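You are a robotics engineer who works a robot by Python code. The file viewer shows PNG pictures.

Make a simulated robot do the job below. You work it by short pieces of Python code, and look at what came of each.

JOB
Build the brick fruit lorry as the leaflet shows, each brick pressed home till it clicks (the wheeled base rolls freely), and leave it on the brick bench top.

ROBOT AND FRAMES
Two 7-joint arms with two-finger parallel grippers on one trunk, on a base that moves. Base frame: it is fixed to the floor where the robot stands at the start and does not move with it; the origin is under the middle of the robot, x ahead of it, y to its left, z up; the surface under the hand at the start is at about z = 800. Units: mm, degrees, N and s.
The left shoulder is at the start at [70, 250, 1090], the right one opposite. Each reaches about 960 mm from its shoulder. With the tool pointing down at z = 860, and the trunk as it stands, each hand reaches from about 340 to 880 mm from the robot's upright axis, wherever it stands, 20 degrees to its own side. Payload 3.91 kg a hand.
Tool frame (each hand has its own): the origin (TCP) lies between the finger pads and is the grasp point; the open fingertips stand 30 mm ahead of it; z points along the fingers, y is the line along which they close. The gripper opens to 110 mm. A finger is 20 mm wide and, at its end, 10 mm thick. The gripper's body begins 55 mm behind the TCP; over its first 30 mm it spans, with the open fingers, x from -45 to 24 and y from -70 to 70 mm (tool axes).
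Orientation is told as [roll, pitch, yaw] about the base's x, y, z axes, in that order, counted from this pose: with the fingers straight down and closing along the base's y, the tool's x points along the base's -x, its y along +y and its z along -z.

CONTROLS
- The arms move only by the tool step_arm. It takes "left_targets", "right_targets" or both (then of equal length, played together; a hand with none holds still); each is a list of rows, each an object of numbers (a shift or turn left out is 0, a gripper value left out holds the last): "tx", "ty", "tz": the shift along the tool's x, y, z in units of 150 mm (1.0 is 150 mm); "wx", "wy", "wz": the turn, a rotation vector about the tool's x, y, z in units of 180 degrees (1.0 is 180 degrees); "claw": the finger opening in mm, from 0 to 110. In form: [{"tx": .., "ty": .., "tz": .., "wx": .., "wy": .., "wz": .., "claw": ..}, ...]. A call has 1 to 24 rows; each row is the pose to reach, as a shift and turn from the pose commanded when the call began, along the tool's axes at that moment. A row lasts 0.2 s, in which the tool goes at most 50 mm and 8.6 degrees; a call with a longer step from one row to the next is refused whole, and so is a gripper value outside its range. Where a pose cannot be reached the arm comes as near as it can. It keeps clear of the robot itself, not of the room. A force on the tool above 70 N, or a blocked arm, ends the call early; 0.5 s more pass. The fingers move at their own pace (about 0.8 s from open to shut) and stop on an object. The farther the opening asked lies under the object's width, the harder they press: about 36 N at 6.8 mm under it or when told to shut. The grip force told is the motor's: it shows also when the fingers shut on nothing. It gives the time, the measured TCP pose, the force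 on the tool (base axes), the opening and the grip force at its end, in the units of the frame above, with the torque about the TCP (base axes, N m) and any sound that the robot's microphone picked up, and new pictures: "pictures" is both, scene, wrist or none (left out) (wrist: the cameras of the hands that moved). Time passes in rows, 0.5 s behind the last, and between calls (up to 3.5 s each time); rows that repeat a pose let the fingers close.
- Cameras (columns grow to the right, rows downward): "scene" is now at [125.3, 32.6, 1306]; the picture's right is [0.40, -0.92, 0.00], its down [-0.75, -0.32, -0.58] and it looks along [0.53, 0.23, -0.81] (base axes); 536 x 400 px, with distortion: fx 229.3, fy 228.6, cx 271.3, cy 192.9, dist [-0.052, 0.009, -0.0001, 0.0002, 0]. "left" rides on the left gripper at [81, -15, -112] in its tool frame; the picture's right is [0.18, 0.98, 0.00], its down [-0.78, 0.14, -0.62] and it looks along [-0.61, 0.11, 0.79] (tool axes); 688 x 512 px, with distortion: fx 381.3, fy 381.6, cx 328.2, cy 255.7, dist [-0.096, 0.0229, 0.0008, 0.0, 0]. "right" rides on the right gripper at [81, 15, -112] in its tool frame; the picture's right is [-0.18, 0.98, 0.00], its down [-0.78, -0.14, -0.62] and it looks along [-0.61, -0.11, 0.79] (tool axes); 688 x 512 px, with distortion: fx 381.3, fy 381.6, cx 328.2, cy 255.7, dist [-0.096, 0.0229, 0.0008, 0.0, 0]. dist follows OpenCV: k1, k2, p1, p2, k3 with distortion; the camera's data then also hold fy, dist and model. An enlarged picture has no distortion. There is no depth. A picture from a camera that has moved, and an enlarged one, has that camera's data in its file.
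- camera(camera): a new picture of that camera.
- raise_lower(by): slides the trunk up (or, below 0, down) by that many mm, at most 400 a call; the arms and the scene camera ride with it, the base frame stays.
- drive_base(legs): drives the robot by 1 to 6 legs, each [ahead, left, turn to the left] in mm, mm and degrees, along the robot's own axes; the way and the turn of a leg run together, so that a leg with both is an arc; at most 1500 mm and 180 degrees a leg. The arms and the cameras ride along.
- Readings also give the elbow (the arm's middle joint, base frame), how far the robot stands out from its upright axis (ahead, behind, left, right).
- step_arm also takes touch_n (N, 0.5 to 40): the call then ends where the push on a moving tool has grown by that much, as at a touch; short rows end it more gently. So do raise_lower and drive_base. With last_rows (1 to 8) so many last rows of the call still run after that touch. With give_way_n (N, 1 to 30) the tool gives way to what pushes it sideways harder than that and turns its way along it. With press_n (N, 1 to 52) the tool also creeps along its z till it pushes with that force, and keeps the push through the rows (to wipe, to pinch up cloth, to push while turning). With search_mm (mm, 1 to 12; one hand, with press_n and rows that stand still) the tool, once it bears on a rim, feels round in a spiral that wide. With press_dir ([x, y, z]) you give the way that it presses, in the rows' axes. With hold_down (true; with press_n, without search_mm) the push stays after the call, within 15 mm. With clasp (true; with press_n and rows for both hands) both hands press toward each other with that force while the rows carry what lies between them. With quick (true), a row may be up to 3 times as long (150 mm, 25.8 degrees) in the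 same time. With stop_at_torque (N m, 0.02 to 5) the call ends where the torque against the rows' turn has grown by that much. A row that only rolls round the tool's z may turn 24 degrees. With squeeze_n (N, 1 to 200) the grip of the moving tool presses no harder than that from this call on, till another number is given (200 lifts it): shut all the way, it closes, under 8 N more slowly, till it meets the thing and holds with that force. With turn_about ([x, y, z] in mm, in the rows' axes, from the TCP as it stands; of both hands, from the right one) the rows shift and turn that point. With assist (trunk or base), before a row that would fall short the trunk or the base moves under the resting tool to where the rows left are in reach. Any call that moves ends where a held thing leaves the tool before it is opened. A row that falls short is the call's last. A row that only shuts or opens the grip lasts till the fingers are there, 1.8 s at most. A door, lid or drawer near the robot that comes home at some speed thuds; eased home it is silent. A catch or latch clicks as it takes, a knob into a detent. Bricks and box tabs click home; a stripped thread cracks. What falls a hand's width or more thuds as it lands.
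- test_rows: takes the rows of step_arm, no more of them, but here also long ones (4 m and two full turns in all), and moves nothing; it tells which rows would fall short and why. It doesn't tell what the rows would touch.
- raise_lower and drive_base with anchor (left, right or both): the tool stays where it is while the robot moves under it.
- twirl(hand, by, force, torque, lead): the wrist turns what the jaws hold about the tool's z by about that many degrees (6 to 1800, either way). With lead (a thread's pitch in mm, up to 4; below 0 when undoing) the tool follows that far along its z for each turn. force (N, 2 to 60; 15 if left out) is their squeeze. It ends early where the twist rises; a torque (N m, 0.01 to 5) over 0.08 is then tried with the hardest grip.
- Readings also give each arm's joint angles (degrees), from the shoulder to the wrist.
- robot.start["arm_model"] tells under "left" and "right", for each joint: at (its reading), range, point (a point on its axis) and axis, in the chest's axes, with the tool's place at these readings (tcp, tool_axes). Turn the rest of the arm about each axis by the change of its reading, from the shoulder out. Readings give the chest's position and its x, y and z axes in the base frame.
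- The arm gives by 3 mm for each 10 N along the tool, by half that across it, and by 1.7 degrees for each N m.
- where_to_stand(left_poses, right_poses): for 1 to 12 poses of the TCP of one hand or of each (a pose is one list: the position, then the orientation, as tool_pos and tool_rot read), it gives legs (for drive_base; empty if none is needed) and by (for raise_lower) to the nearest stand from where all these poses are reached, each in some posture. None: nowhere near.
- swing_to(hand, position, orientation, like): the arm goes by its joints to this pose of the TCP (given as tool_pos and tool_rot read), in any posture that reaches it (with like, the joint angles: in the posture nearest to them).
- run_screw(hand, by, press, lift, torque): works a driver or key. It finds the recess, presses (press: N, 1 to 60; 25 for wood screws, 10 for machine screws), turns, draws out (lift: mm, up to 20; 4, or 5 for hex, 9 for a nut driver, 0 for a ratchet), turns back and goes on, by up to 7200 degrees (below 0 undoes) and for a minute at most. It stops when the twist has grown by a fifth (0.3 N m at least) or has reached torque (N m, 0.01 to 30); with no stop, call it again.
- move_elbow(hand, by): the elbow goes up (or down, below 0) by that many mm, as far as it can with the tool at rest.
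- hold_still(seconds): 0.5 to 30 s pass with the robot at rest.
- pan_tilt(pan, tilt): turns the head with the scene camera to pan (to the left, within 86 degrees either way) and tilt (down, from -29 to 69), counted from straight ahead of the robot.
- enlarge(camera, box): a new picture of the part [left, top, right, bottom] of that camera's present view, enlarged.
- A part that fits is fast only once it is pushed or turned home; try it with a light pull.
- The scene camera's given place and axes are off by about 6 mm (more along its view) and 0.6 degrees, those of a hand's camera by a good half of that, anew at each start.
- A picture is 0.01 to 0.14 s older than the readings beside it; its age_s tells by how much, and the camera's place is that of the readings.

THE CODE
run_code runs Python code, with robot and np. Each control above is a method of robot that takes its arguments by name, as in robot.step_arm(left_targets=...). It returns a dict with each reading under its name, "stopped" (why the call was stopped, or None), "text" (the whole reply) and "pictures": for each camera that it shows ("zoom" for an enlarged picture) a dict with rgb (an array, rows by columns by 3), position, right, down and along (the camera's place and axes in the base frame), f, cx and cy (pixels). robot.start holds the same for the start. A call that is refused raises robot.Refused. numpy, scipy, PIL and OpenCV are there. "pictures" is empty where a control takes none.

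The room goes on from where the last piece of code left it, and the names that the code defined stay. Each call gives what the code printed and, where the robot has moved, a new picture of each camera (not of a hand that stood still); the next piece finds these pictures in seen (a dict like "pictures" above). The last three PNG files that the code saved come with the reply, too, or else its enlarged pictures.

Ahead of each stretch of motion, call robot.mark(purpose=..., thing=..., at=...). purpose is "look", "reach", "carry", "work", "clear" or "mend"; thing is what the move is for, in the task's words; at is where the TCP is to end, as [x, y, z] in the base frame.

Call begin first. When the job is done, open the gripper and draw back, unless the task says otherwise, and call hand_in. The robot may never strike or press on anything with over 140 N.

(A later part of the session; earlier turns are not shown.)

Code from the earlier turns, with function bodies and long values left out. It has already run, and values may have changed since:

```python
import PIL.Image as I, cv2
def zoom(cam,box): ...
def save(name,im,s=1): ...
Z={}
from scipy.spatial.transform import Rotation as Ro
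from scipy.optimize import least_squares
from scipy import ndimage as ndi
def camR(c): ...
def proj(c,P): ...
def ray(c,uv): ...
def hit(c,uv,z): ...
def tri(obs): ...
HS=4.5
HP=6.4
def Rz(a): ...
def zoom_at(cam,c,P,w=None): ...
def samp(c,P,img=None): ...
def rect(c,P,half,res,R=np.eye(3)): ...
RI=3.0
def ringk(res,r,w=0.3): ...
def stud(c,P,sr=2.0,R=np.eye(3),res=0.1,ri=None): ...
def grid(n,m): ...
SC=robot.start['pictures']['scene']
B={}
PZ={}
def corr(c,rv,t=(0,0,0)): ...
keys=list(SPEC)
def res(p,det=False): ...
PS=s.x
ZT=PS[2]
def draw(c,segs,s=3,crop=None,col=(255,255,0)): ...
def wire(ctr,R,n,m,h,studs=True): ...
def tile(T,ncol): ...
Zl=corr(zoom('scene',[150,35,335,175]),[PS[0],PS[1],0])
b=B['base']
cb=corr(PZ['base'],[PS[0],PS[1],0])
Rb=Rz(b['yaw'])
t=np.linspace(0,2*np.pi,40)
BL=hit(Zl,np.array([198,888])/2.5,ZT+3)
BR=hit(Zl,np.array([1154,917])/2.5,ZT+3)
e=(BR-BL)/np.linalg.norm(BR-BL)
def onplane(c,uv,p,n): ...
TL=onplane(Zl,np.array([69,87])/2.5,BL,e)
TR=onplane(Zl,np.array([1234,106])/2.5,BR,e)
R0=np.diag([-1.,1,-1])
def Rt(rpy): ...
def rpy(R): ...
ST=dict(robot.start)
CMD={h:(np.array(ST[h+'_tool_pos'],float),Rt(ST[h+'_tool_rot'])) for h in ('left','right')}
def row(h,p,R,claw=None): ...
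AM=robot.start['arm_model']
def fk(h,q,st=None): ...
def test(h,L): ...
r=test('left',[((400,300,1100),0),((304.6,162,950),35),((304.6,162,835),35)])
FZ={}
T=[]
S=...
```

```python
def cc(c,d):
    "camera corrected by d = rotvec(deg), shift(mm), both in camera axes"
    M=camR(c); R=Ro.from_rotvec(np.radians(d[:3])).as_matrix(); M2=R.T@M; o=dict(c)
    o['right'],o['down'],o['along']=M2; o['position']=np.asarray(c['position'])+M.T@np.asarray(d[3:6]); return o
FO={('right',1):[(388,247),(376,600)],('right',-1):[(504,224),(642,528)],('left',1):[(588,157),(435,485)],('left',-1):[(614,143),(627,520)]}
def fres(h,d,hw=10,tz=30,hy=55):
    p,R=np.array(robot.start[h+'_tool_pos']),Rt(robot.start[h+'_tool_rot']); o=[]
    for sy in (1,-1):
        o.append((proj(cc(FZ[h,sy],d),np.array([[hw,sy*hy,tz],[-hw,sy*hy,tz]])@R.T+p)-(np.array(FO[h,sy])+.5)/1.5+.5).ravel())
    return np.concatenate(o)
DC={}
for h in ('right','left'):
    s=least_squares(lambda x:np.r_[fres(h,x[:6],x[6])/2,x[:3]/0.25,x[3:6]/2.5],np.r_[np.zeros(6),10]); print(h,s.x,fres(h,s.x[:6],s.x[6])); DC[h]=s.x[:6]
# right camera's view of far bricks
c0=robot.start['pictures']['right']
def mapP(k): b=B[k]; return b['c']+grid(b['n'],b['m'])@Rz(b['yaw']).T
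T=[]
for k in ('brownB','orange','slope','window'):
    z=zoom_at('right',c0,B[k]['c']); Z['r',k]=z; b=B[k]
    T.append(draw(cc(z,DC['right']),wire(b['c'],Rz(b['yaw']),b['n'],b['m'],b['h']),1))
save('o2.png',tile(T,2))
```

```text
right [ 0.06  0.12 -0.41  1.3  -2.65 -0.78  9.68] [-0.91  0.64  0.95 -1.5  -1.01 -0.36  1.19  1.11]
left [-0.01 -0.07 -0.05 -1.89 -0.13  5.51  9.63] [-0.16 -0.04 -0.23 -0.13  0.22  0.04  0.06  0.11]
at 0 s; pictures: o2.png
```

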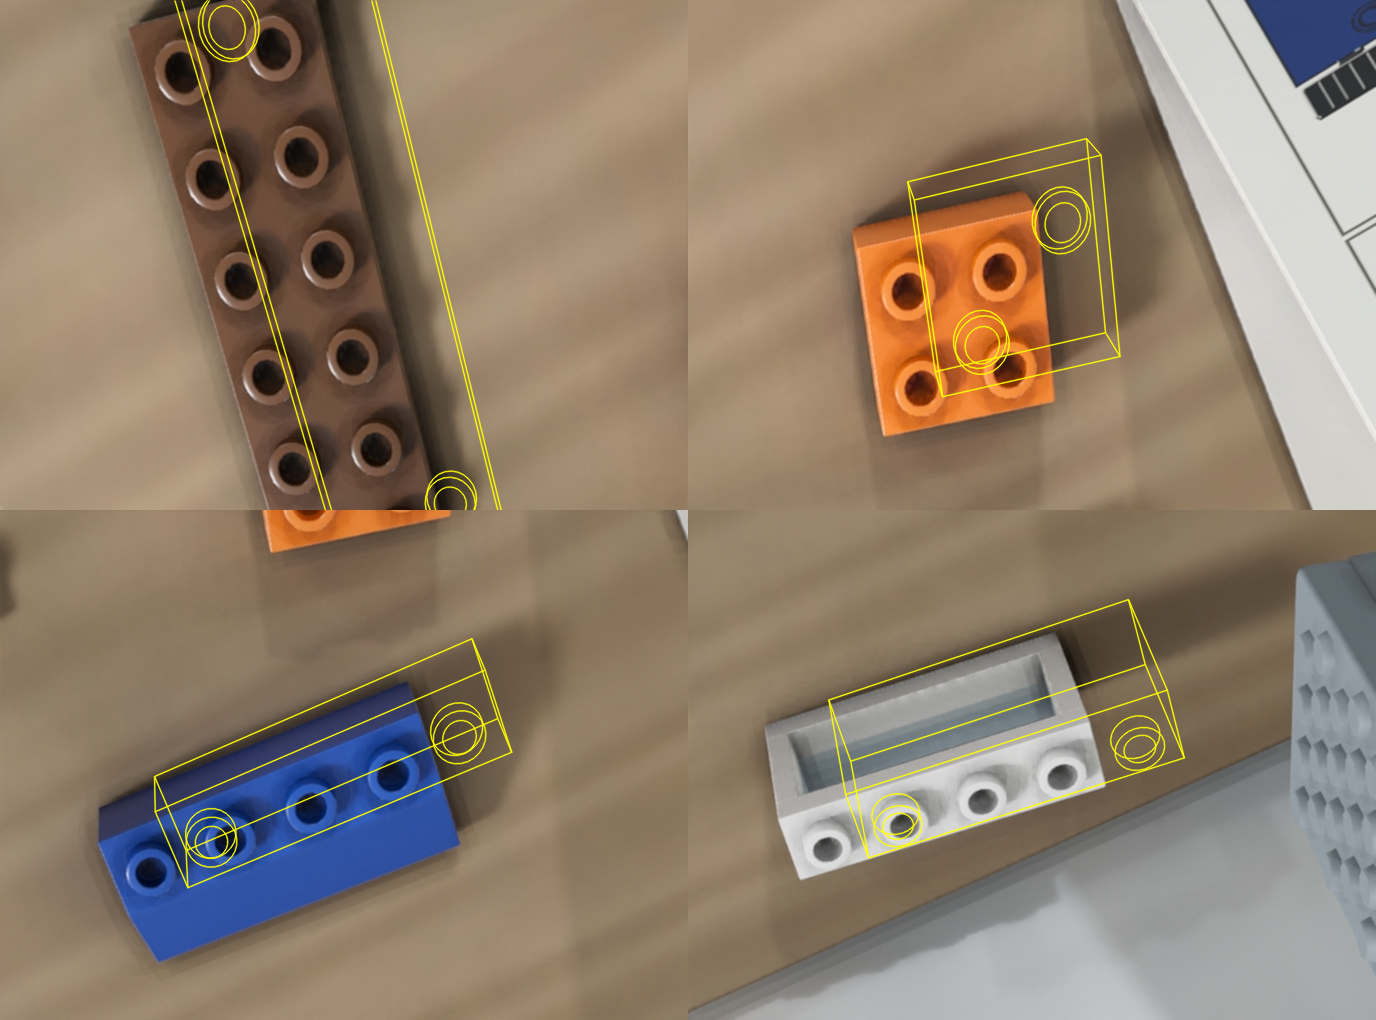

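```python
def scoremap(c,P,half,R=np.eye(3),res=0.2):
    im,g=rect(c,P,half,res,R); L=np.log(im.mean(-1)+8).astype(np.float32); L=cv2.GaussianBlur(L,(0,0),1.0)
    gy,gx=np.gradient(L,res); m=np.hypot(gx,gy); s=1/(m+0.15)
    kx,ky=ringk(res,RI,0.3); return cv2.filter2D((gx*s).astype(np.float32),-1,kx)+cv2.filter2D((gy*s).astype(np.float32),-1,ky),g
def coarse(c,Pw,sr=7,R=np.eye(3)):
    ctr=Pw.mean(0); L=(Pw-ctr)@R; half=np.abs(L[:,:2]).max()+sr+6; res=0.2
    S,g=scoremap(c,ctr,half,R,res); S=ndi.maximum_filter(np.maximum(S,0),3); k=int(sr/res); A=0
    for q in L:
        j=int(round((q[0]-g[0])/res)); i=int(round((q[1]-g[0])/res)); A=A+S[i-k:i+k+1,j-k:j+k+1]**2
    i,j=np.unravel_index(A.argmax(),A.shape); return R@np.array([(j-k)*res,(i-k)*res,0])
def inpic(c,uv,m=4): return m<uv[0]<c['rgb'].shape[1]-m and m<uv[1]<c['rgb'].shape[0]-m
def studs(c,Pw,sr=7,R=np.eye(3),thr=0.6,sr2=1.5):
    d=coarse(c,Pw,sr,R) if sr else 0; idx=[];UV=[]
    for i,p in enumerate(Pw):
        q,uv,s=stud(c,p+d,sr2,R)
        if s>thr and inpic(c,uv,12): idx.append(i); UV.append(uv)
    return np.array(idx,int),np.array(UV).reshape(-1,2)
def nopic(c): return {k:v for k,v in c.items() if k!='rgb'}
XS=np.zeros(6); S0=np.array(SC['position'])
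def S2W(P,x=None):
    x=XS if x is None else x
    return (np.asarray(P)-S0)@Ro.from_rotvec(np.radians(x[:3])).as_matrix().T+S0+x[3:]
CO=[]; TOUCH=[]
def addobs(h,z,k,sr=7):
    Pm=mapP(k); idx,uv=studs(cc(z,DC[h]),S2W(Pm),sr)
    if len(idx): CO.append((h,nopic(z),Pm[idx],uv,k))
    return len(idx)
def calib(verbose=True):
    global XS
    def rs(x,det=False):
        o=[x[:3]/0.4,x[3:6]/5]
        for h,d in (('right',x[6:12]),('left',x[12:18])):
            o+=[d[:3]/0.25,d[3:]/3,fres(h,d,9.65,x[18])/3]
        o.append([(x[18]-30)/0.7])
        for h,z,Pm,uv,k in CO:
            c=cc(z,x[6:12] if h=='right' else x[12:18]); Pw=S2W(Pm,x[:6]); dist=(Pw-c['position'])@c['along']
            e=(proj(c,Pw)-uv)*dist[:,None]/c['f']; m=e.mean(0)
            o+=[m/0.3,((e-m)/0.1).ravel()]
            if det: print(h,k,len(uv),'mean',m,'sd',(e-m).std().round(3))
        for p in TOUCH:
            q=S2W([p[0],p[1],ZT],x[:6]); o.append([(q[2]-p[2])/0.2])
        return np.concatenate(o)
    s=least_squares(rs,np.r_[XS,DC['right'],DC['left'],30],loss='soft_l1',f_scale=2)
    XS=s.x[:6]; DC['right']=s.x[6:12]; DC['left']=s.x[12:18]
    if verbose: rs(s.x,True)
    print('XS',XS,'R',DC['right'],'L',DC['left'],'tip',s.x[18].round(2))
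XS[3:]=[4,-11,0]
for k in ('brownB','orange','slope','window'): print(k,addobs('right',Z['r',k],k,6))
calib()
def W(k): b=B[k]; return S2W(b['c']), b['yaw']+XS[2]
print(W('brownB'),S2W([634,-10,ZT]),W('base'))
```

```text
brownB 10
orange 4
slope 4
window 4
right brownB 10 mean [-0.01 -0.25] sd 0.019
right orange 4 mean [0.02 0.17] sd 0.005
right slope 4 mean [-0.08  0.08] sd 0.019
right window 4 mean [ 0.06 -0.02] sd 0.032
XS [-0.28 -0.03 -1.    5.58  1.48 -5.29] R [ 0.14  0.36 -0.38  0.55 -2.2  -1.07] L [-0.01 -0.05 -0.04 -1.96  0.05  5.28] tip 29.71
(array([639.09, -19.9 , 807.58]), np.float64(2.369853992467233)) [638.96 -19.92 796.68] (array([487.38, 105.01, 832.1 ]), np.float64(-65.28106781042233))
at 0 s; pictures: none, as the robot has not moved
```

```python
def upd(r):
    global ST
    ST=r
    for h in ('left','right'): CMD[h]=(np.array(r[h+'_tool_pos'],float),Rt(r[h+'_tool_rot']))
def show(r,h):
    t=[l for l in r['text'].split('\n') if not l.startswith(('left_','right_','trunk','robot x','stands','chest','head','time_s'))]
    print(f"[{h}] t={r['time_s']} pos",r[h+'_tool_pos'],'rot',r[h+'_tool_rot'],'F',r[h+'_contact_force'],'T',r[h+'_wrist_torque'],'w',r[h+'_width'],'gf',r[h+'_grasp_force'],'|',' / '.join(t))
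def pose(h): return CMD[h]
def yawof(h): return rpy(CMD[h][1])[2]
def plan(h,pts,yaw=None,claw=None,v=38,w=7.8,win=(0,1),cwin=(0,1),rad=40,Rend=None,dyaw=None,N=None):
    p0,Ra=CMD[h]; P=[p0]+[np.asarray(p,float) for p in pts]
    D=[P[0]]
    for i in range(1,len(P)-1):
        a,b,c=P[i-1],P[i],P[i+1]; la,lc=np.linalg.norm(a-b),np.linalg.norm(c-b)
        ra=min(rad,la*(0.5 if i>1 else 0.7)); rc=min(rad,lc*(0.5 if i<len(P)-2 else 0.7))
        A=b+(a-b)/la*ra; C=b+(c-b)/lc*rc
        D+=[(1-t)**2*A+2*t*(1-t)*b+t*t*C for t in np.linspace(0,1,12)]
    D.append(P[-1]); D=np.array(D); L=np.r_[0,np.cumsum(np.linalg.norm(np.diff(D,axis=0),axis=1)+1e-6)]
    s=np.linspace(0,1,400); X=np.stack([np.interp(s*L[-1],L,D[:,k]) for k in range(3)],1)
    Rb=Rend if Rend is not None else (Ra if yaw is None else Rt([0,0,yaw]))
    rv=Ro.from_matrix(Rb@Ra.T).as_rotvec(); ang=np.degrees(np.linalg.norm(rv))
    f=np.clip((s-win[0])/(win[1]-win[0]),0,1)
    cost=np.r_[0,np.cumsum(np.maximum(np.linalg.norm(np.diff(X,axis=0),axis=1)/v,np.diff(f)*ang/w)+1e-9)]
    N=N or max(int(np.ceil(cost[-1]+1.6)),2)
    sp=np.ones(N); 
    if N>=4: sp[0]=0.5; sp[-1]=0.3; sp[-2]=0.7
    else: sp[-1]=0.5
    u=np.cumsum(sp)/sp.sum()*cost[-1]; ss=np.interp(u,cost,s); out=[]; w0=ST[h+'_width']
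    for x in ss:
        p=np.array([np.interp(x,s,X[:,k]) for k in range(3)]); R=Ro.from_rotvec(rv*np.interp(x,s,f)).as_matrix()@Ra
        cl=None if claw is None else (claw if x>=cwin[0] else None)
        out.append((p,R,cl))
    return out
def play(h,pl,quiet=False,**kw):
    n=-(-len(pl)//24); m=-(-len(pl)//n)
    for i in range(0,len(pl),m):
        r=robot.step_arm(**{h+'_targets':[row(h,*x) for x in pl[i:i+m]]},**kw); upd(r)
        if not quiet or r['stopped']: show(r,h)
        if r['stopped']: break
    return r
def check(h,pl):
    q=pl if len(pl)<=24 else pl[1::2]+[pl[-1]]
    t=robot.test_rows(**{h+'_targets':[row(h,*x) for x in q]})['text']
    if 'every row is in reach' not in t: print('TEST',t); return False
    return True
def go(h,pts,yaw=None,claw=None,kw={},**k):
    pl=plan(h,pts,yaw,claw,**k)
    if not check(h,pl): raise RuntimeError('not in reach')
    return play(h,pl,**kw)
def mark(purpose,thing,at): robot.mark(purpose=purpose,thing=thing,at=[float(round(x,1)) for x in at])
def wristcam(h): return robot.camera(camera=h)['pictures'][h]
def lookat(h,Pw,w=None):
    c=wristcam(h); cr=cc(c,DC[h]); uv=proj(cr,Pw); lo,hi=uv.min(0),uv.max(0); m=(lo+hi)/2
    dist=np.linalg.norm(Pw.mean(0)-cr['position']); pad=14*381/dist
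    w=max((hi-lo)[0]+2*pad,((hi-lo)[1]+2*pad)*688/512,688/6); w=min(w,688); hh=w*512/688
    l=min(max(m[0]-w/2,0),688-w); t=min(max(m[1]-hh/2,0),512-hh)
    return zoom(h,[float(l),float(t),float(l+w),float(t+hh)])
def tableZ(p): return S2W([p[0],p[1],ZT])[2]
p,a=W('brownB')
mark('reach','brown 2x6 plate',[p[0],p[1],tableZ(p)+HP+30])
r=go('right',[[p[0],p[1],930],[p[0],p[1],tableZ(p)+HP+30+28]],a,30)
print(r['text'])
z=lookat('right',S2W(mapP('brownB'))); print(addobs('right',z,'brownB',6)); calib()
p,a=W('brownB'); print(p,a,tableZ(p))
save('o.png',draw(cc(z,DC['right']),wire(p,Rz(a),6,2,HP),2))
```

```text
[right] t=3.0 pos [637.7, -19.6, 862.7] rot [-0.1, -0.1, 2.1] F [-0.5, -0.1, 0.5] T [0.06, -0.01, -0.03] w 29.8 gf 0.2 | right joints allow a turn about the tool's z of: [290.0, -50.0]
time_s: 3.0
left_tool_pos: [512.0, 463.8, 1110.3]
left_tool_rot: [-0.2, 0.1, 0.1]
left_contact_force: [-0.3, 0.0, 0.3]
left_wrist_torque: [-0.01, -0.02, 0.01]
left_width: 109.9
left_grasp_force: 0.1
left_joint angles: [108.4, 70.3, -80.2, 98.9, 101.1, -115.5, 31.6]
left_elbow: [215.4, 619.2, 1141.9]
right_tool_pos: [637.7, -19.6, 862.7]
right_tool_rot: [-0.1, -0.1, 2.1]
right_contact_force: [-0.5, -0.1, 0.5]
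right_wrist_torque: [0.06, -0.01, -0.03]
right_width: 29.8
right_grasp_force: 0.2
right_joint angles: [89.0, 16.8, -93.7, 81.6, -90.6, 85.7, -117.3]
right_elbow: [457.1, -344.8, 1081.0]
right joints allow a turn about the tool's z of: [290.0, -50.0]
trunk travel left (down, up): [-525.0, 415.0]
robot x, y, heading: [1.5, 2.6, 0.0]
stands out: [690.0, 290.0, 695.0, 417.0]
chest position: [4.4, 2.1, 1088.9]
chest axes: [[1.0, 0.0, -0.0039], [0.0, 1.0, -0.0015], [0.0039, 0.0015, 1.0]]
head pan, tilt: [23.4, 54.2]
0
right brownB 10 mean [-0.01 -0.25] sd 0.019
right orange 4 mean [0.02 0.17] sd 0.005
right slope 4 mean [-0.08  0.08] sd 0.019
right window 4 mean [ 0.06 -0.02] sd 0.032
XS [-0.28 -0.03 -1.    5.58  1.48 -5.29] R [ 0.14  0.36 -0.38  0.55 -2.2  -1.07] L [-0.01 -0.05 -0.04 -1.96  0.05  5.28] tip 29.71
[639.09 -19.9  807.58] 2.3698480067095247 796.7282232593703
at 3 s; pictures: scene, right, o.png
```

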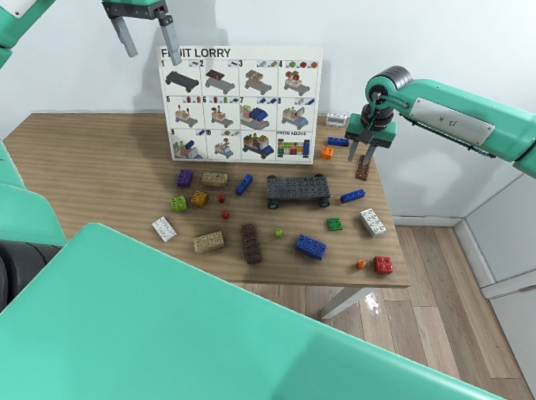

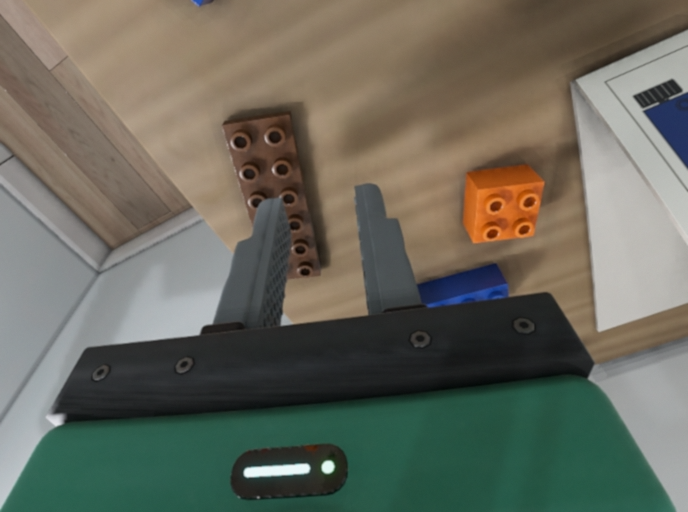

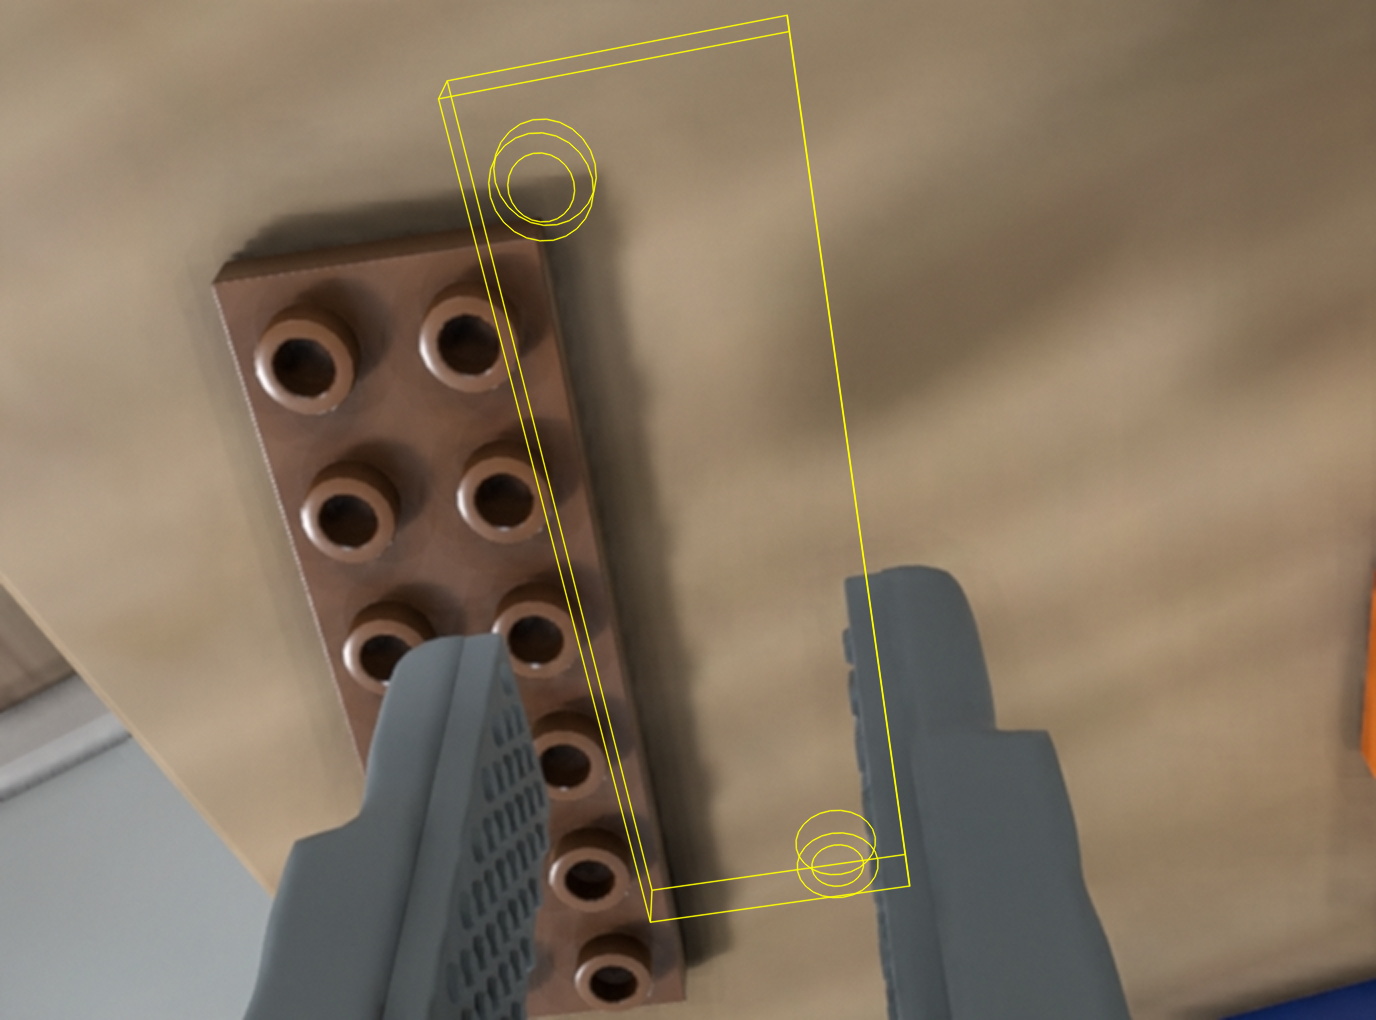

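```python
def scenecam(): return robot.camera(camera='scene')['pictures']['scene']
sc=scenecam(); print(nopic(sc))
def sfix(z):
    "scene picture expressed in the scene-map frame S"
    return corr(z,[PS[0],PS[1],0])
def fit2d(c,L,uv,ctr,yaw,freez=False):
    def f(x): return (proj(c,np.array([x[0],x[1],ctr[2]+(x[3] if freez else 0)])+L@Rz(x[2]).T)-uv).ravel()
    s=least_squares(lambda x:np.r_[f(x),1e-3*(x[2]-yaw),1e-3*x[3]],[ctr[0],ctr[1],yaw,0],loss='soft_l1',f_scale=0.5); x=s.x
    return np.array([x[0],x[1],ctr[2]+x[3]]),x[2],np.sqrt((f(x)**2).mean())
def survey(ks):
    sc=scenecam()
    for k in ks:
        b=B[k]; z=sfix(zoom_at('scene',sc,b['c'])); idx,uv=studs(z,mapP(k),5)
        if len(idx)==0: print(k,'not seen'); continue
        c,a,e=fit2d(z,grid(b['n'],b['m'])[idx],uv,b['c'],b['yaw']); print(k,len(idx),'d',(c-b['c'])[:2],round(a-b['yaw'],1),'rms',round(e,2))
survey(keys)
z=sfix(zoom_at('scene',sc,B['brownB']['c'])); b=B['brownB']
save('o.png',draw(z,wire(b['c'],Rz(b['yaw']),6,2,HP),2))
```

```text
{'position': array([ 125.2,   32.1, 1304.9]), 'right': array([ 0.4 , -0.92, -0.  ]), 'down': array([-0.75, -0.32, -0.58]), 'along': array([ 0.53,  0.23, -0.81]), 'f': 229.3, 'cx': 271.3, 'cy': 192.9, 'fy': 228.6, 'dist': array([-0.05,  0.01, -0.  ,  0.  ,  0.  ]), 'model': 'radial', 'age_s': 0.024}
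tanA 8 d [-0.15 -0.06] -0.0 rms 0.06
purple 6 d [-0.1  -0.08] -0.1 rms 0.05
blue1A 4 d [-0.2   0.16] 0.2 rms 0.11
lime 4 d [-0.03  0.06] -0.0 rms 0.07
amber 4 d [-0.2  -0.02] -0.0 rms 0.06
redrA 1 d [-0.03  0.05] 0.0 rms 0.0
redrB 1 d [0.   0.11] 0.0 rms 0.0
wplate 8 d [0.11 0.23] 0.0 rms 0.04
tanB 8 d [-0.04 -0.01] -0.0 rms 0.07
brownA 12 d [0.2  0.06] 0.0 rms 0.07
limer 1 d [0.04 0.09] 0.0 rms 0.0
blue 8 d [-0.01 -0.01] 0.0 rms 0.05
green 4 d [0.07 0.08] 0.3 rms 0.04
white 8 d [-0.02 -0.11] -0.0 rms 0.06
oranger 1 d [0.06 0.08] 0.0 rms 0.0
red 4 d [ 0.12 -0.1 ] -0.1 rms 0.03
blue1B 4 d [ 0.03 -0.06] 0.2 rms 0.05
brownB not seen
orange 4 d [-0.25 -0.03] 0.0 rms 0.07
slope 4 d [ 0.09 -0.02] -0.1 rms 0.11
window 4 d [0.18 0.02] 0.2 rms 0.06
base 40 d [-0.01  0.03] -0.0 rms 0.08
at 3 s; pictures: o.png
```

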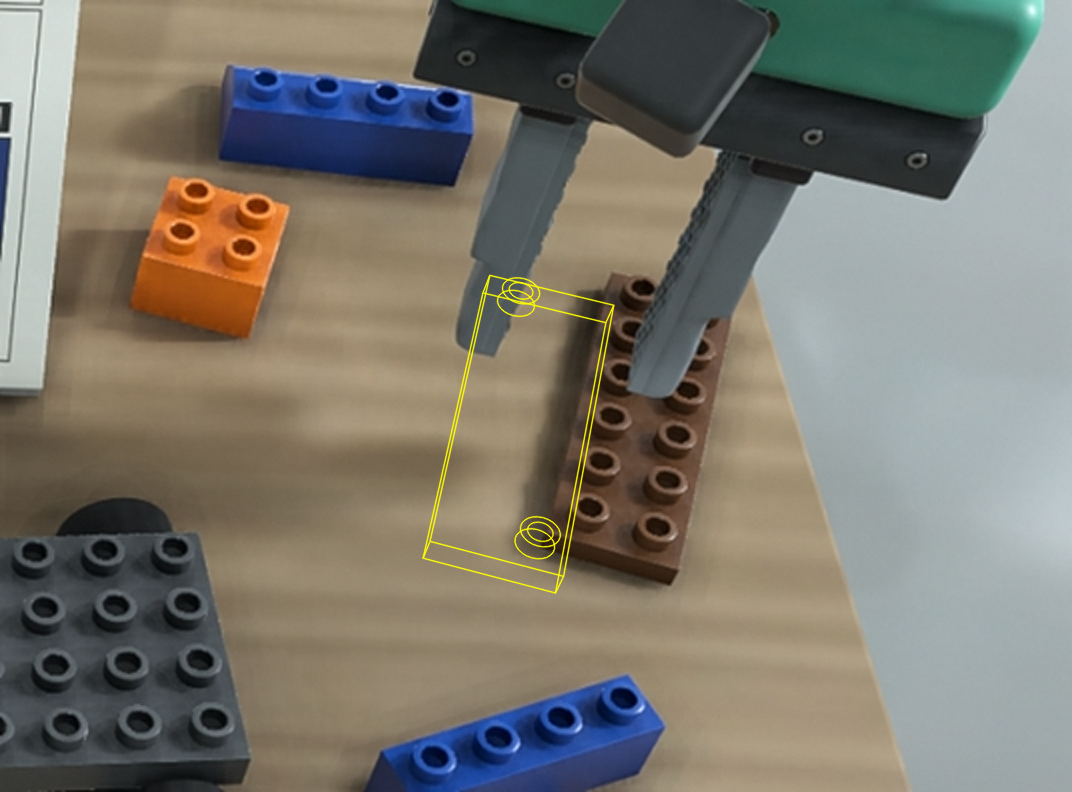

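```python
b=B['brownB']; pa=hit(z,np.array([654,528])/2,b['c'][2]); G=grid(6,2)
b['c']=pa-Rz(b['yaw'])@G[0]
idx,uv=studs(z,mapP('brownB'),4,thr=0.75); c,a,e=fit2d(z,G[idx],uv,b['c'],b['yaw']); print(idx,c,a,e); b['c'],b['yaw']=c,a
for k in ('brownB','orange'):
    zz=lookat('right',S2W(mapP(k))); print(addobs('right',zz,k,6)); Z['h',k]=zz
calib()
p,a=W('brownB'); print(p,a,tableZ(p))
save('o.png',draw(cc(Z['h','brownB'],DC['right']),wire(p,Rz(a),6,2,HP),2))
```

```text
[0 1 2 3 4 5 6] [647.25 -37.31 812.4 ] 0.9561093638312173 0.08804098182510758
8
4
right brownB 10 mean [-0.13 -0.19] sd 0.038
right orange 4 mean [0.08 0.23] sd 0.012
right slope 4 mean [-0.03  0.19] sd 0.03
right window 4 mean [0.18 0.06] sd 0.031
right brownB 8 mean [-0.13 -0.1 ] sd 0.057
right orange 4 mean [ 0.02 -0.2 ] sd 0.013
XS [-0.27 -0.01 -0.95  6.28  1.11 -4.44] R [ 0.02  0.45 -0.35  0.24 -2.55 -1.13] L [-0.01 -0.05 -0.04 -1.96  0.04  5.28] tip 29.71
[652.35 -47.11 808.39] 0.010291964029556233 797.5334173302041
at 3 s; pictures: o.png
```

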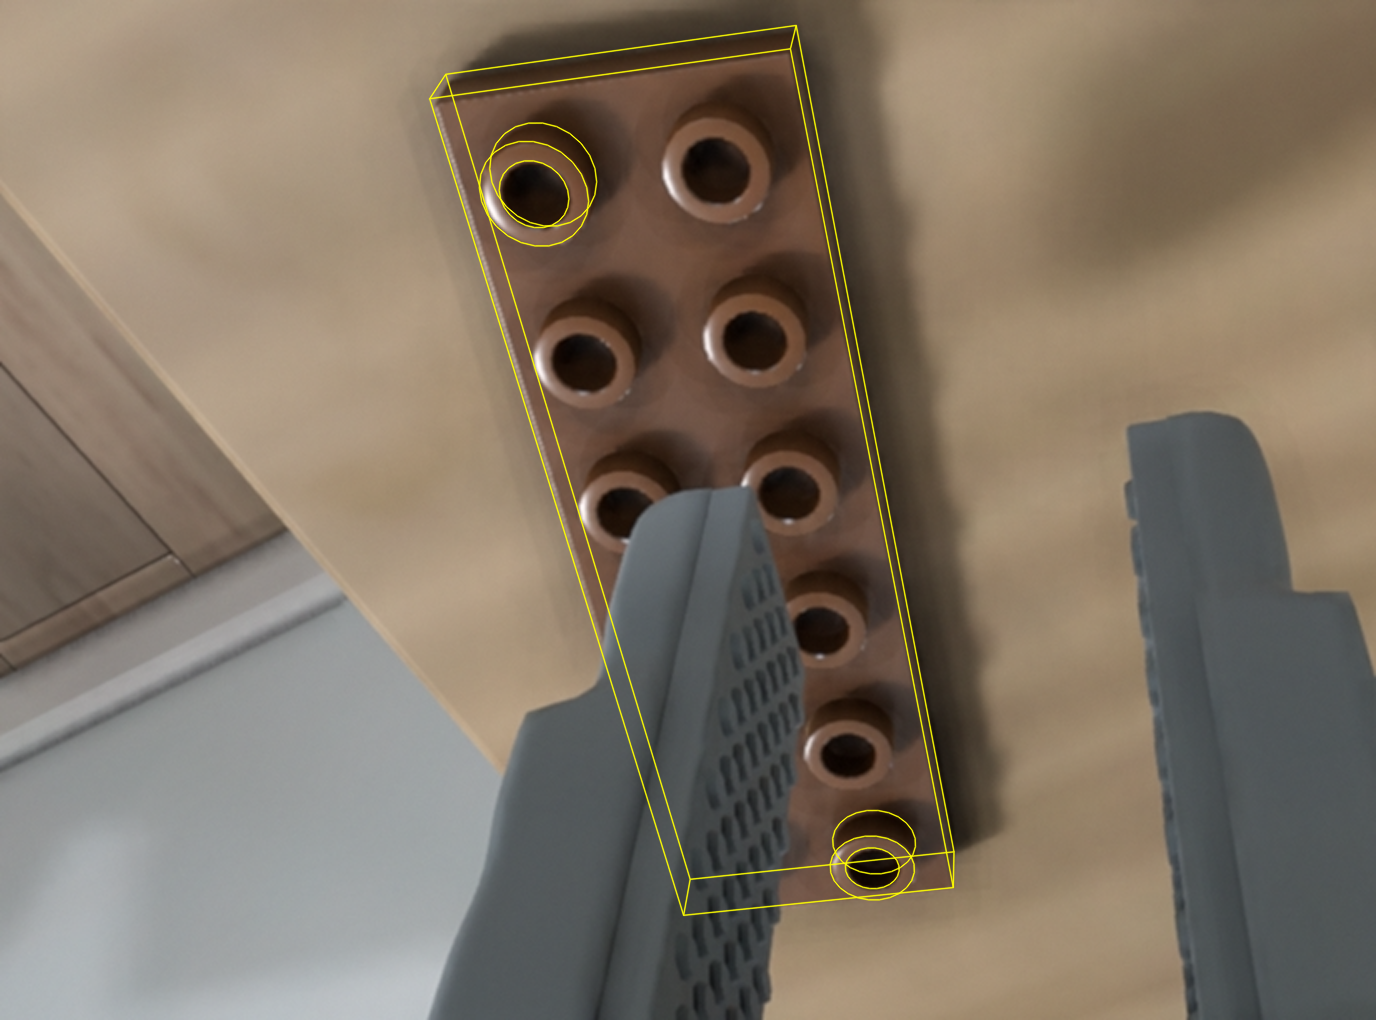

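```python
zt=tableZ(p)
mark('reach','brown 2x6 plate',[p[0],p[1],zt+HP+30])
r=go('right',[[p[0],p[1],zt+HP+30+20],[p[0],p[1],zt+HP+30+8]],a,28.5,rad=15)
zz=lookat('right',S2W(mapP('brownB'))); print(addobs('right',zz,'brownB',4)); calib(False)
p,a=W('brownB'); print(p,a,tableZ(p))
save('o.png',draw(cc(zz,DC['right']),wire(p,Rz(a),6,2,HP),2))
```

```text
[right] t=4.2 pos [653.2, -46.6, 841.8] rot [-0.2, 0.1, 0.2] F [0.0, -0.7, -0.3] T [-0.03, 0.0, -0.04] w 29.0 gf 0.0 | right joints allow a turn about the tool's z of: [290.0, -50.0]
12
XS [-0.24  0.01 -0.93  5.89  1.07 -4.27] R [ 0.13  0.48 -0.31  0.15 -2.2  -1.11] L [-0.01 -0.05 -0.04 -1.96  0.05  5.27] tip 29.7
[651.86 -46.84 808.39] 0.023064024590012888 797.531906268832
at 4 s; pictures: scene, right, o.png
```

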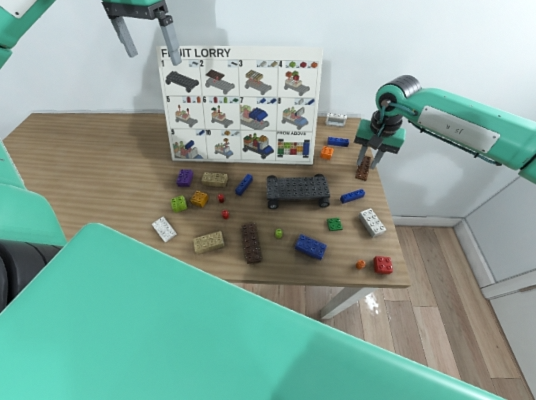

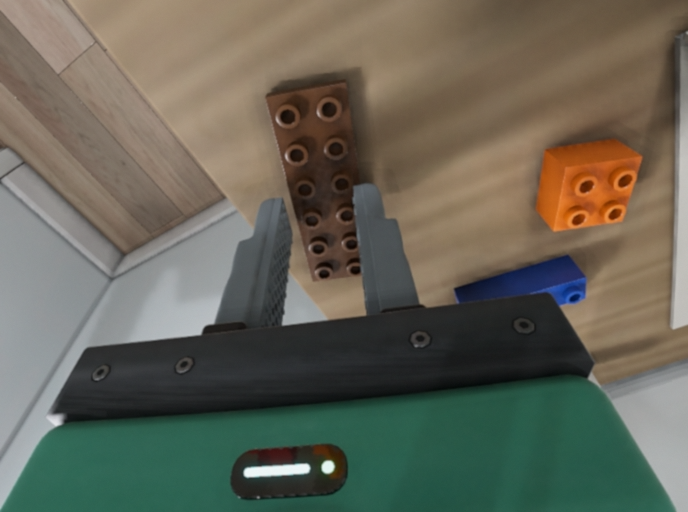

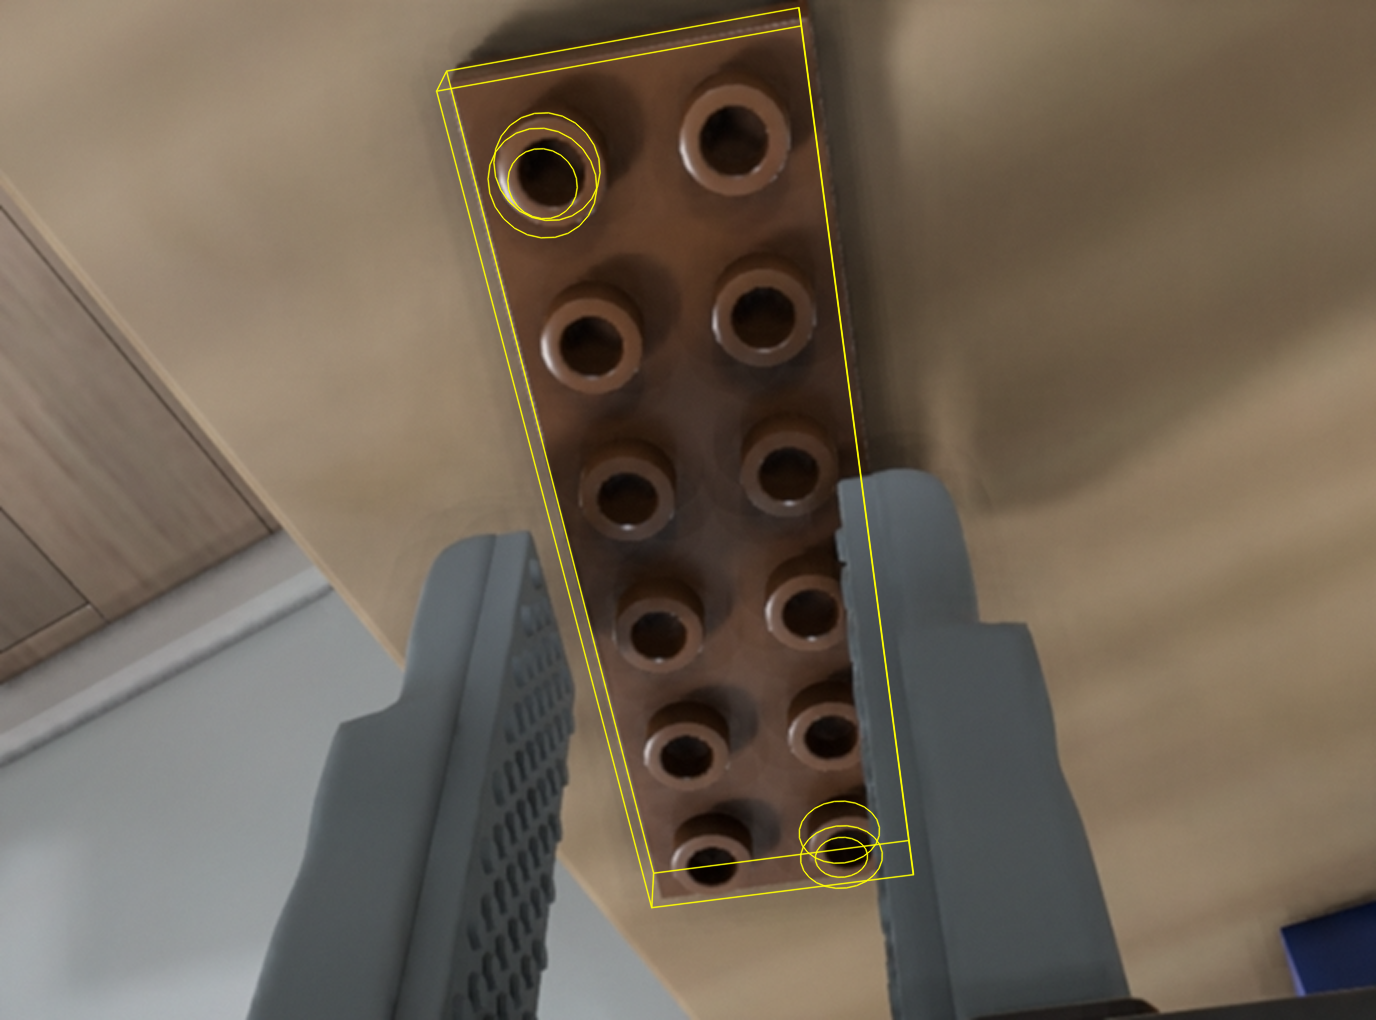

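```python
c=wristcam('right'); pt,Rr=CMD['right']; print('mount',Rr.T@(c['position']-pt), camR(c)@Rr)
def meas(h,ctr,yaw,L,sr=5,thr=0.7,freez=True,zz=None):
    Pw=ctr+L@Rz(yaw).T; zz=zz or lookat(h,Pw); c=cc(zz,DC[h]); idx,uv=studs(c,Pw,sr,thr=thr)
    if len(idx)==0: raise RuntimeError('not seen')
    q,a,e=fit2d(c,L[idx],uv,ctr,yaw,freez and len(idx)>2)
    pt,Rr=CMD[h]; print('meas',len(idx),'of',len(L),q,round(a,2),'rms px',round(e,2),'in tool',Rr.T@(q-pt))
    return q,a,c
q,a,c=meas('right',p,a,grid(6,2),zz=zz)
def touchdown(h,xy,yaw,ztouch,over=3,tn=3,step=1.5,claw=None,pre=None):
    p0,Ra=CMD[h]; R=Ra if yaw is None else Rt([0,0,yaw]); pl=list(pre or [])
    z0=(pl[-1][0][2] if pl else p0[2])
    for zq in np.arange(z0-step,ztouch-over-1e-6,-step): pl.append((np.array([xy[0],xy[1],zq]),R,claw))
    return play(h,pl,touch_n=tn)
r=touchdown('right',q,a,q[2]-HS+30)
q2,a2,c=meas('right',q,a,grid(6,2))
save('o.png',draw(c,wire(q2,Rz(a2),6,2,HP),2))
```

```text
mount [  82.44   14.69 -112.51] [[-0.18  0.98 -0.  ]
 [-0.78 -0.14 -0.61]
 [-0.6  -0.11  0.79]]
meas 12 of 12 [651.05 -45.9  808.09] 0.15 rms px 0.33 in tool [ 2.09  0.82 33.71]
[right] t=6.0 pos [650.3, -45.0, 836.5] rot [0.5, 0.0, 0.2] F [0.3, 0.7, -0.9] T [-0.02, 0.0, 0.01] w 29.0 gf 0.1 | right joints allow a turn about the tool's z of: [290.0, -50.0] / stopped in row 6 (right hand): the force on the tool changed by as much as was asked; the commanded pose now lies on the row's line, as far along as the tool got
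meas 12 of 12 [653.09 -46.43 807.5 ] 0.19 rms px 0.32 in tool [-2.79 -1.69 28.99]
at 6 s; pictures: scene, right, o.png
```

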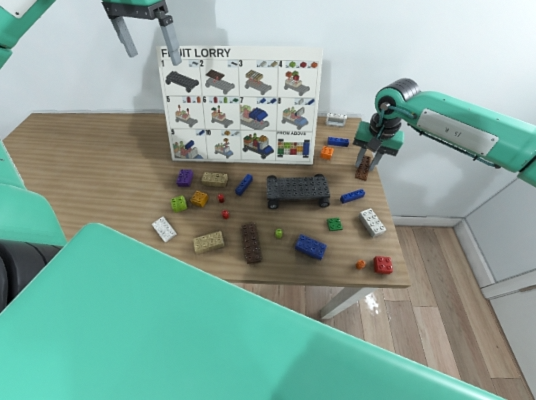

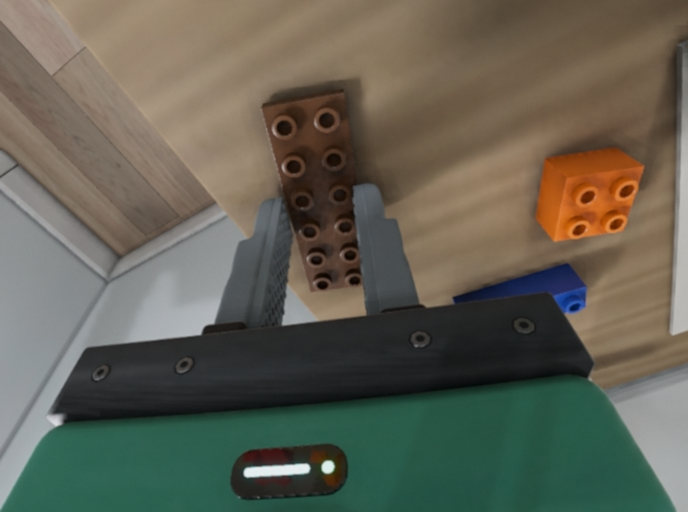

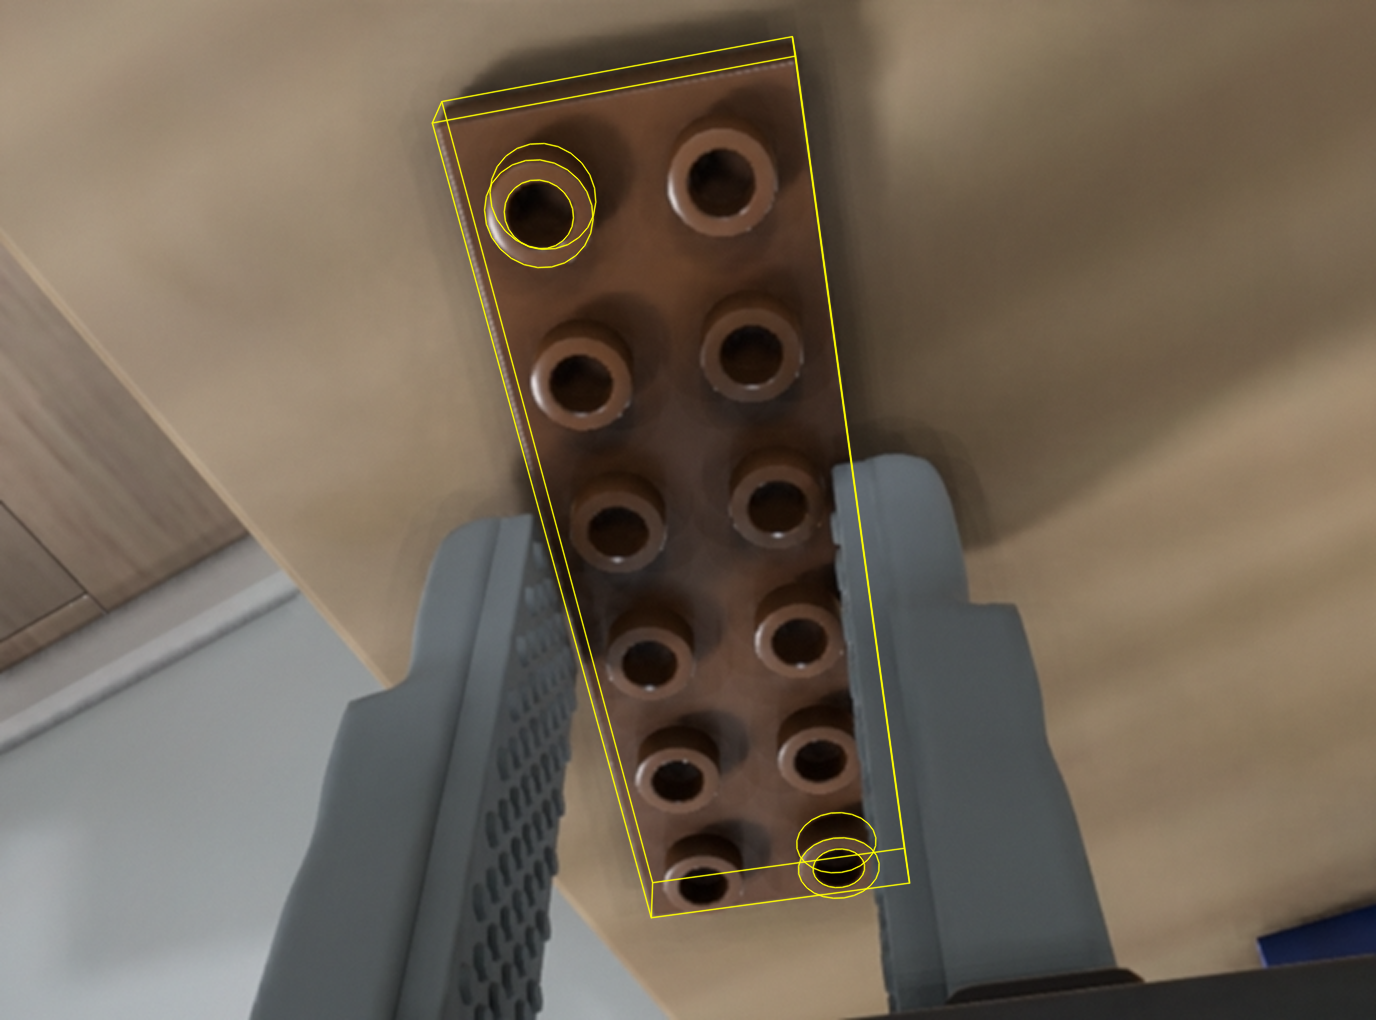

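```python
c=wristcam('right'); pt,Rr=CMD['right']; print('mount now',Rr.T@(c['position']-pt)); print(np.round(camR(c)@Rr,4).tolist())
for h in ('right','left'):
    c=robot.start['pictures'][h]; pt,Rr=np.array(robot.start[h+'_tool_pos']),Rt(robot.start[h+'_tool_rot']); print(h,'mount start',Rr.T@(c['position']-pt)); print(np.round(camR(c)@Rr,4).tolist())
    c=wristcam(h); pt,Rr=CMD[h]; print(h,'mount now',Rr.T@(c['position']-pt))
print([ (o[4],o[1]['position']) for o in CO])
print(wristcam('right')['position'],seen['right']['position'],ST['right_tool_pos'])
print(robot.camera(camera='right')['text'])
```

```text
mount now [  79.96   13.65 -111.19]
[[-0.1784, 0.984, -0.0004], [-0.7747, -0.1407, -0.6165], [-0.6067, -0.1097, 0.7873]]
right mount start [  82.16   16.45 -112.14]
[[-0.18, 0.9837, -0.0006], [-0.7735, -0.1419, -0.6178], [-0.6078, -0.1107, 0.7864]]
right mount now [  79.96   13.65 -111.19]
left mount start [  79.12  -14.96 -112.04]
[[0.1759, 0.9844, 0.0013], [-0.7755, 0.1394, -0.6158], [-0.6064, 0.1073, 0.7879]]
left mount now [  78.92  -15.05 -112.11]
[('brownB', array([ 578.7,   42.6, 1221.3])), ('orange', array([ 578.7,   42.6, 1221.3])), ('slope', array([ 578.7,   42.6, 1221.3])), ('window', array([ 578.7,   42.6, 1221.3])), ('brownB', array([556.3,  -8.1, 974.4])), ('orange', array([556.3,  -8.1, 974.4])), ('brownB', array([570.9, -31.8, 954.4]))]
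[570.3 -32.6 947.8] [570.3 -32.6 947.8] [650.3, -45.0, 836.5]
taken
at 6 s; pictures: none, as the robot has not moved
```

```python
def nomM(h):
    s=1 if h=='right' else -1
    al=np.array([-0.6060,-s*0.1090,0.7880]); al/=np.linalg.norm(al); rt=np.array([-s*0.1772,0.9842,0]); rt-=al*(rt@al); rt/=np.linalg.norm(rt)
    return np.array([81.,s*15,-112]),np.array([rt,np.cross(al,rt),al])
def tcam(h,z,d=None):
    p,M=nomM(h); o=dict(z); o['position']=p; o['right'],o['down'],o['along']=M
    return cc(o,DC[h] if d is None else d)
def wcam(h,z,pR=None):
    t=tcam(h,z); p,R=pR or CMD[h]; o=dict(t); o['position']=p+R@t['position']
    for k in ('right','down','along'): o[k]=R@t[k]
    return o
def campose(h,z):
    p,M=nomM(h); R=camR(z).T@M; return np.asarray(z['position'])-R@p,R
def fres(h,d,hw=9.65,tz=30,hy=55):
    return np.concatenate([(proj(tcam(h,FZ[h,sy],d),np.array([[hw,sy*hy,tz],[-hw,sy*hy,tz]]))-(np.array(FO[h,sy])+.5)/1.5+.5).ravel() for sy in (1,-1)])
for h in ('right','left'):
    s=least_squares(lambda x:np.r_[fres(h,x[:6],x[6])/2,x[:3]/0.3,x[3:6]/3],np.r_[np.zeros(6),10]); print(h,s.x,fres(h,s.x[:6],s.x[6])); DC[h]=s.x[:6]
def pnp(obs,p,R,sp=5,sr=2.):
    "obs: list of (cam, local pts, uv); returns pose of the local frame"
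    def f(x):
        Rr=Ro.from_rotvec(np.radians(x[3:])).as_matrix()@R
        return np.concatenate([(proj(c,p+x[:3]+L@Rr.T)-uv).ravel() for c,L,uv in obs])
    s=least_squares(lambda x:np.r_[f(x)/0.3,x[:3]/sp,x[3:]/sr],np.zeros(6),loss='soft_l1',f_scale=2); x=s.x
    return p+x[:3],Ro.from_rotvec(np.radians(x[3:])).as_matrix()@R,np.sqrt((f(x)**2).mean())
G=grid(6,2); znow=lookat('right',S2W(mapP('brownB')))
for z in (Z['h','brownB'],zz,znow):
    pR=campose('right',z); c=wcam('right',z,pR); p,a=W('brownB'); idx,uv=studs(c,p+G@Rz(a).T,5,thr=0.75)
    q,Rq,e=pnp([(c,G[idx],uv)],p,Rz(a)); print('campose',pR[0],rpy(pR[1]),'| plate',q,Ro.from_matrix(Rq).as_euler('xyz',degrees=True),len(idx),round(e,2),'in tool',pR[1].T@(q-pR[0]),Ro.from_matrix(R0@pR[1].T@Rq).as_euler('xyz',degrees=True))
survey(['brownB'])
```

```text
right [ 0.08  0.13 -0.28  2.26 -3.16 -1.72  9.67] [-0.79  0.9   0.93 -1.3  -0.81 -0.75  0.86  1.04]
left [-0.05 -0.11 -0.03 -2.39  1.25  6.63  9.63] [-0.05  0.07 -0.28 -0.17  0.26 -0.   -0.04  0.13]
campose [638.1  -20.25 862.63] [-0.02 -0.16  2.03] | plate [651.49 -45.9  808.49] [-0.55 -0.07 -0.12] 8 0.21 in tool [-12.32 -26.09  54.19] [-0.54  0.09 -2.15]
campose [651.58 -46.78 842.17] [-0.12  0.19  0.17] | plate [650.39 -44.67 807.8 ] [-0.39 -0.23 -0.07] 12 0.32 in tool [ 1.07  2.19 34.37] [-0.27 -0.41 -0.25]
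campose [651.45 -46.43 835.76] [ 0.51 -0.06  0.12] | plate [652.35 -45.15 807.43] [-0.32 -0.1  -0.03] 11 0.24 in tool [-0.87  1.03 28.33] [-0.83 -0.04 -0.15]
brownB 10 d [0.4  0.54] 0.2 rms 0.1
at 6 s; pictures: 099_zoom.png, 101_zoom.png
```

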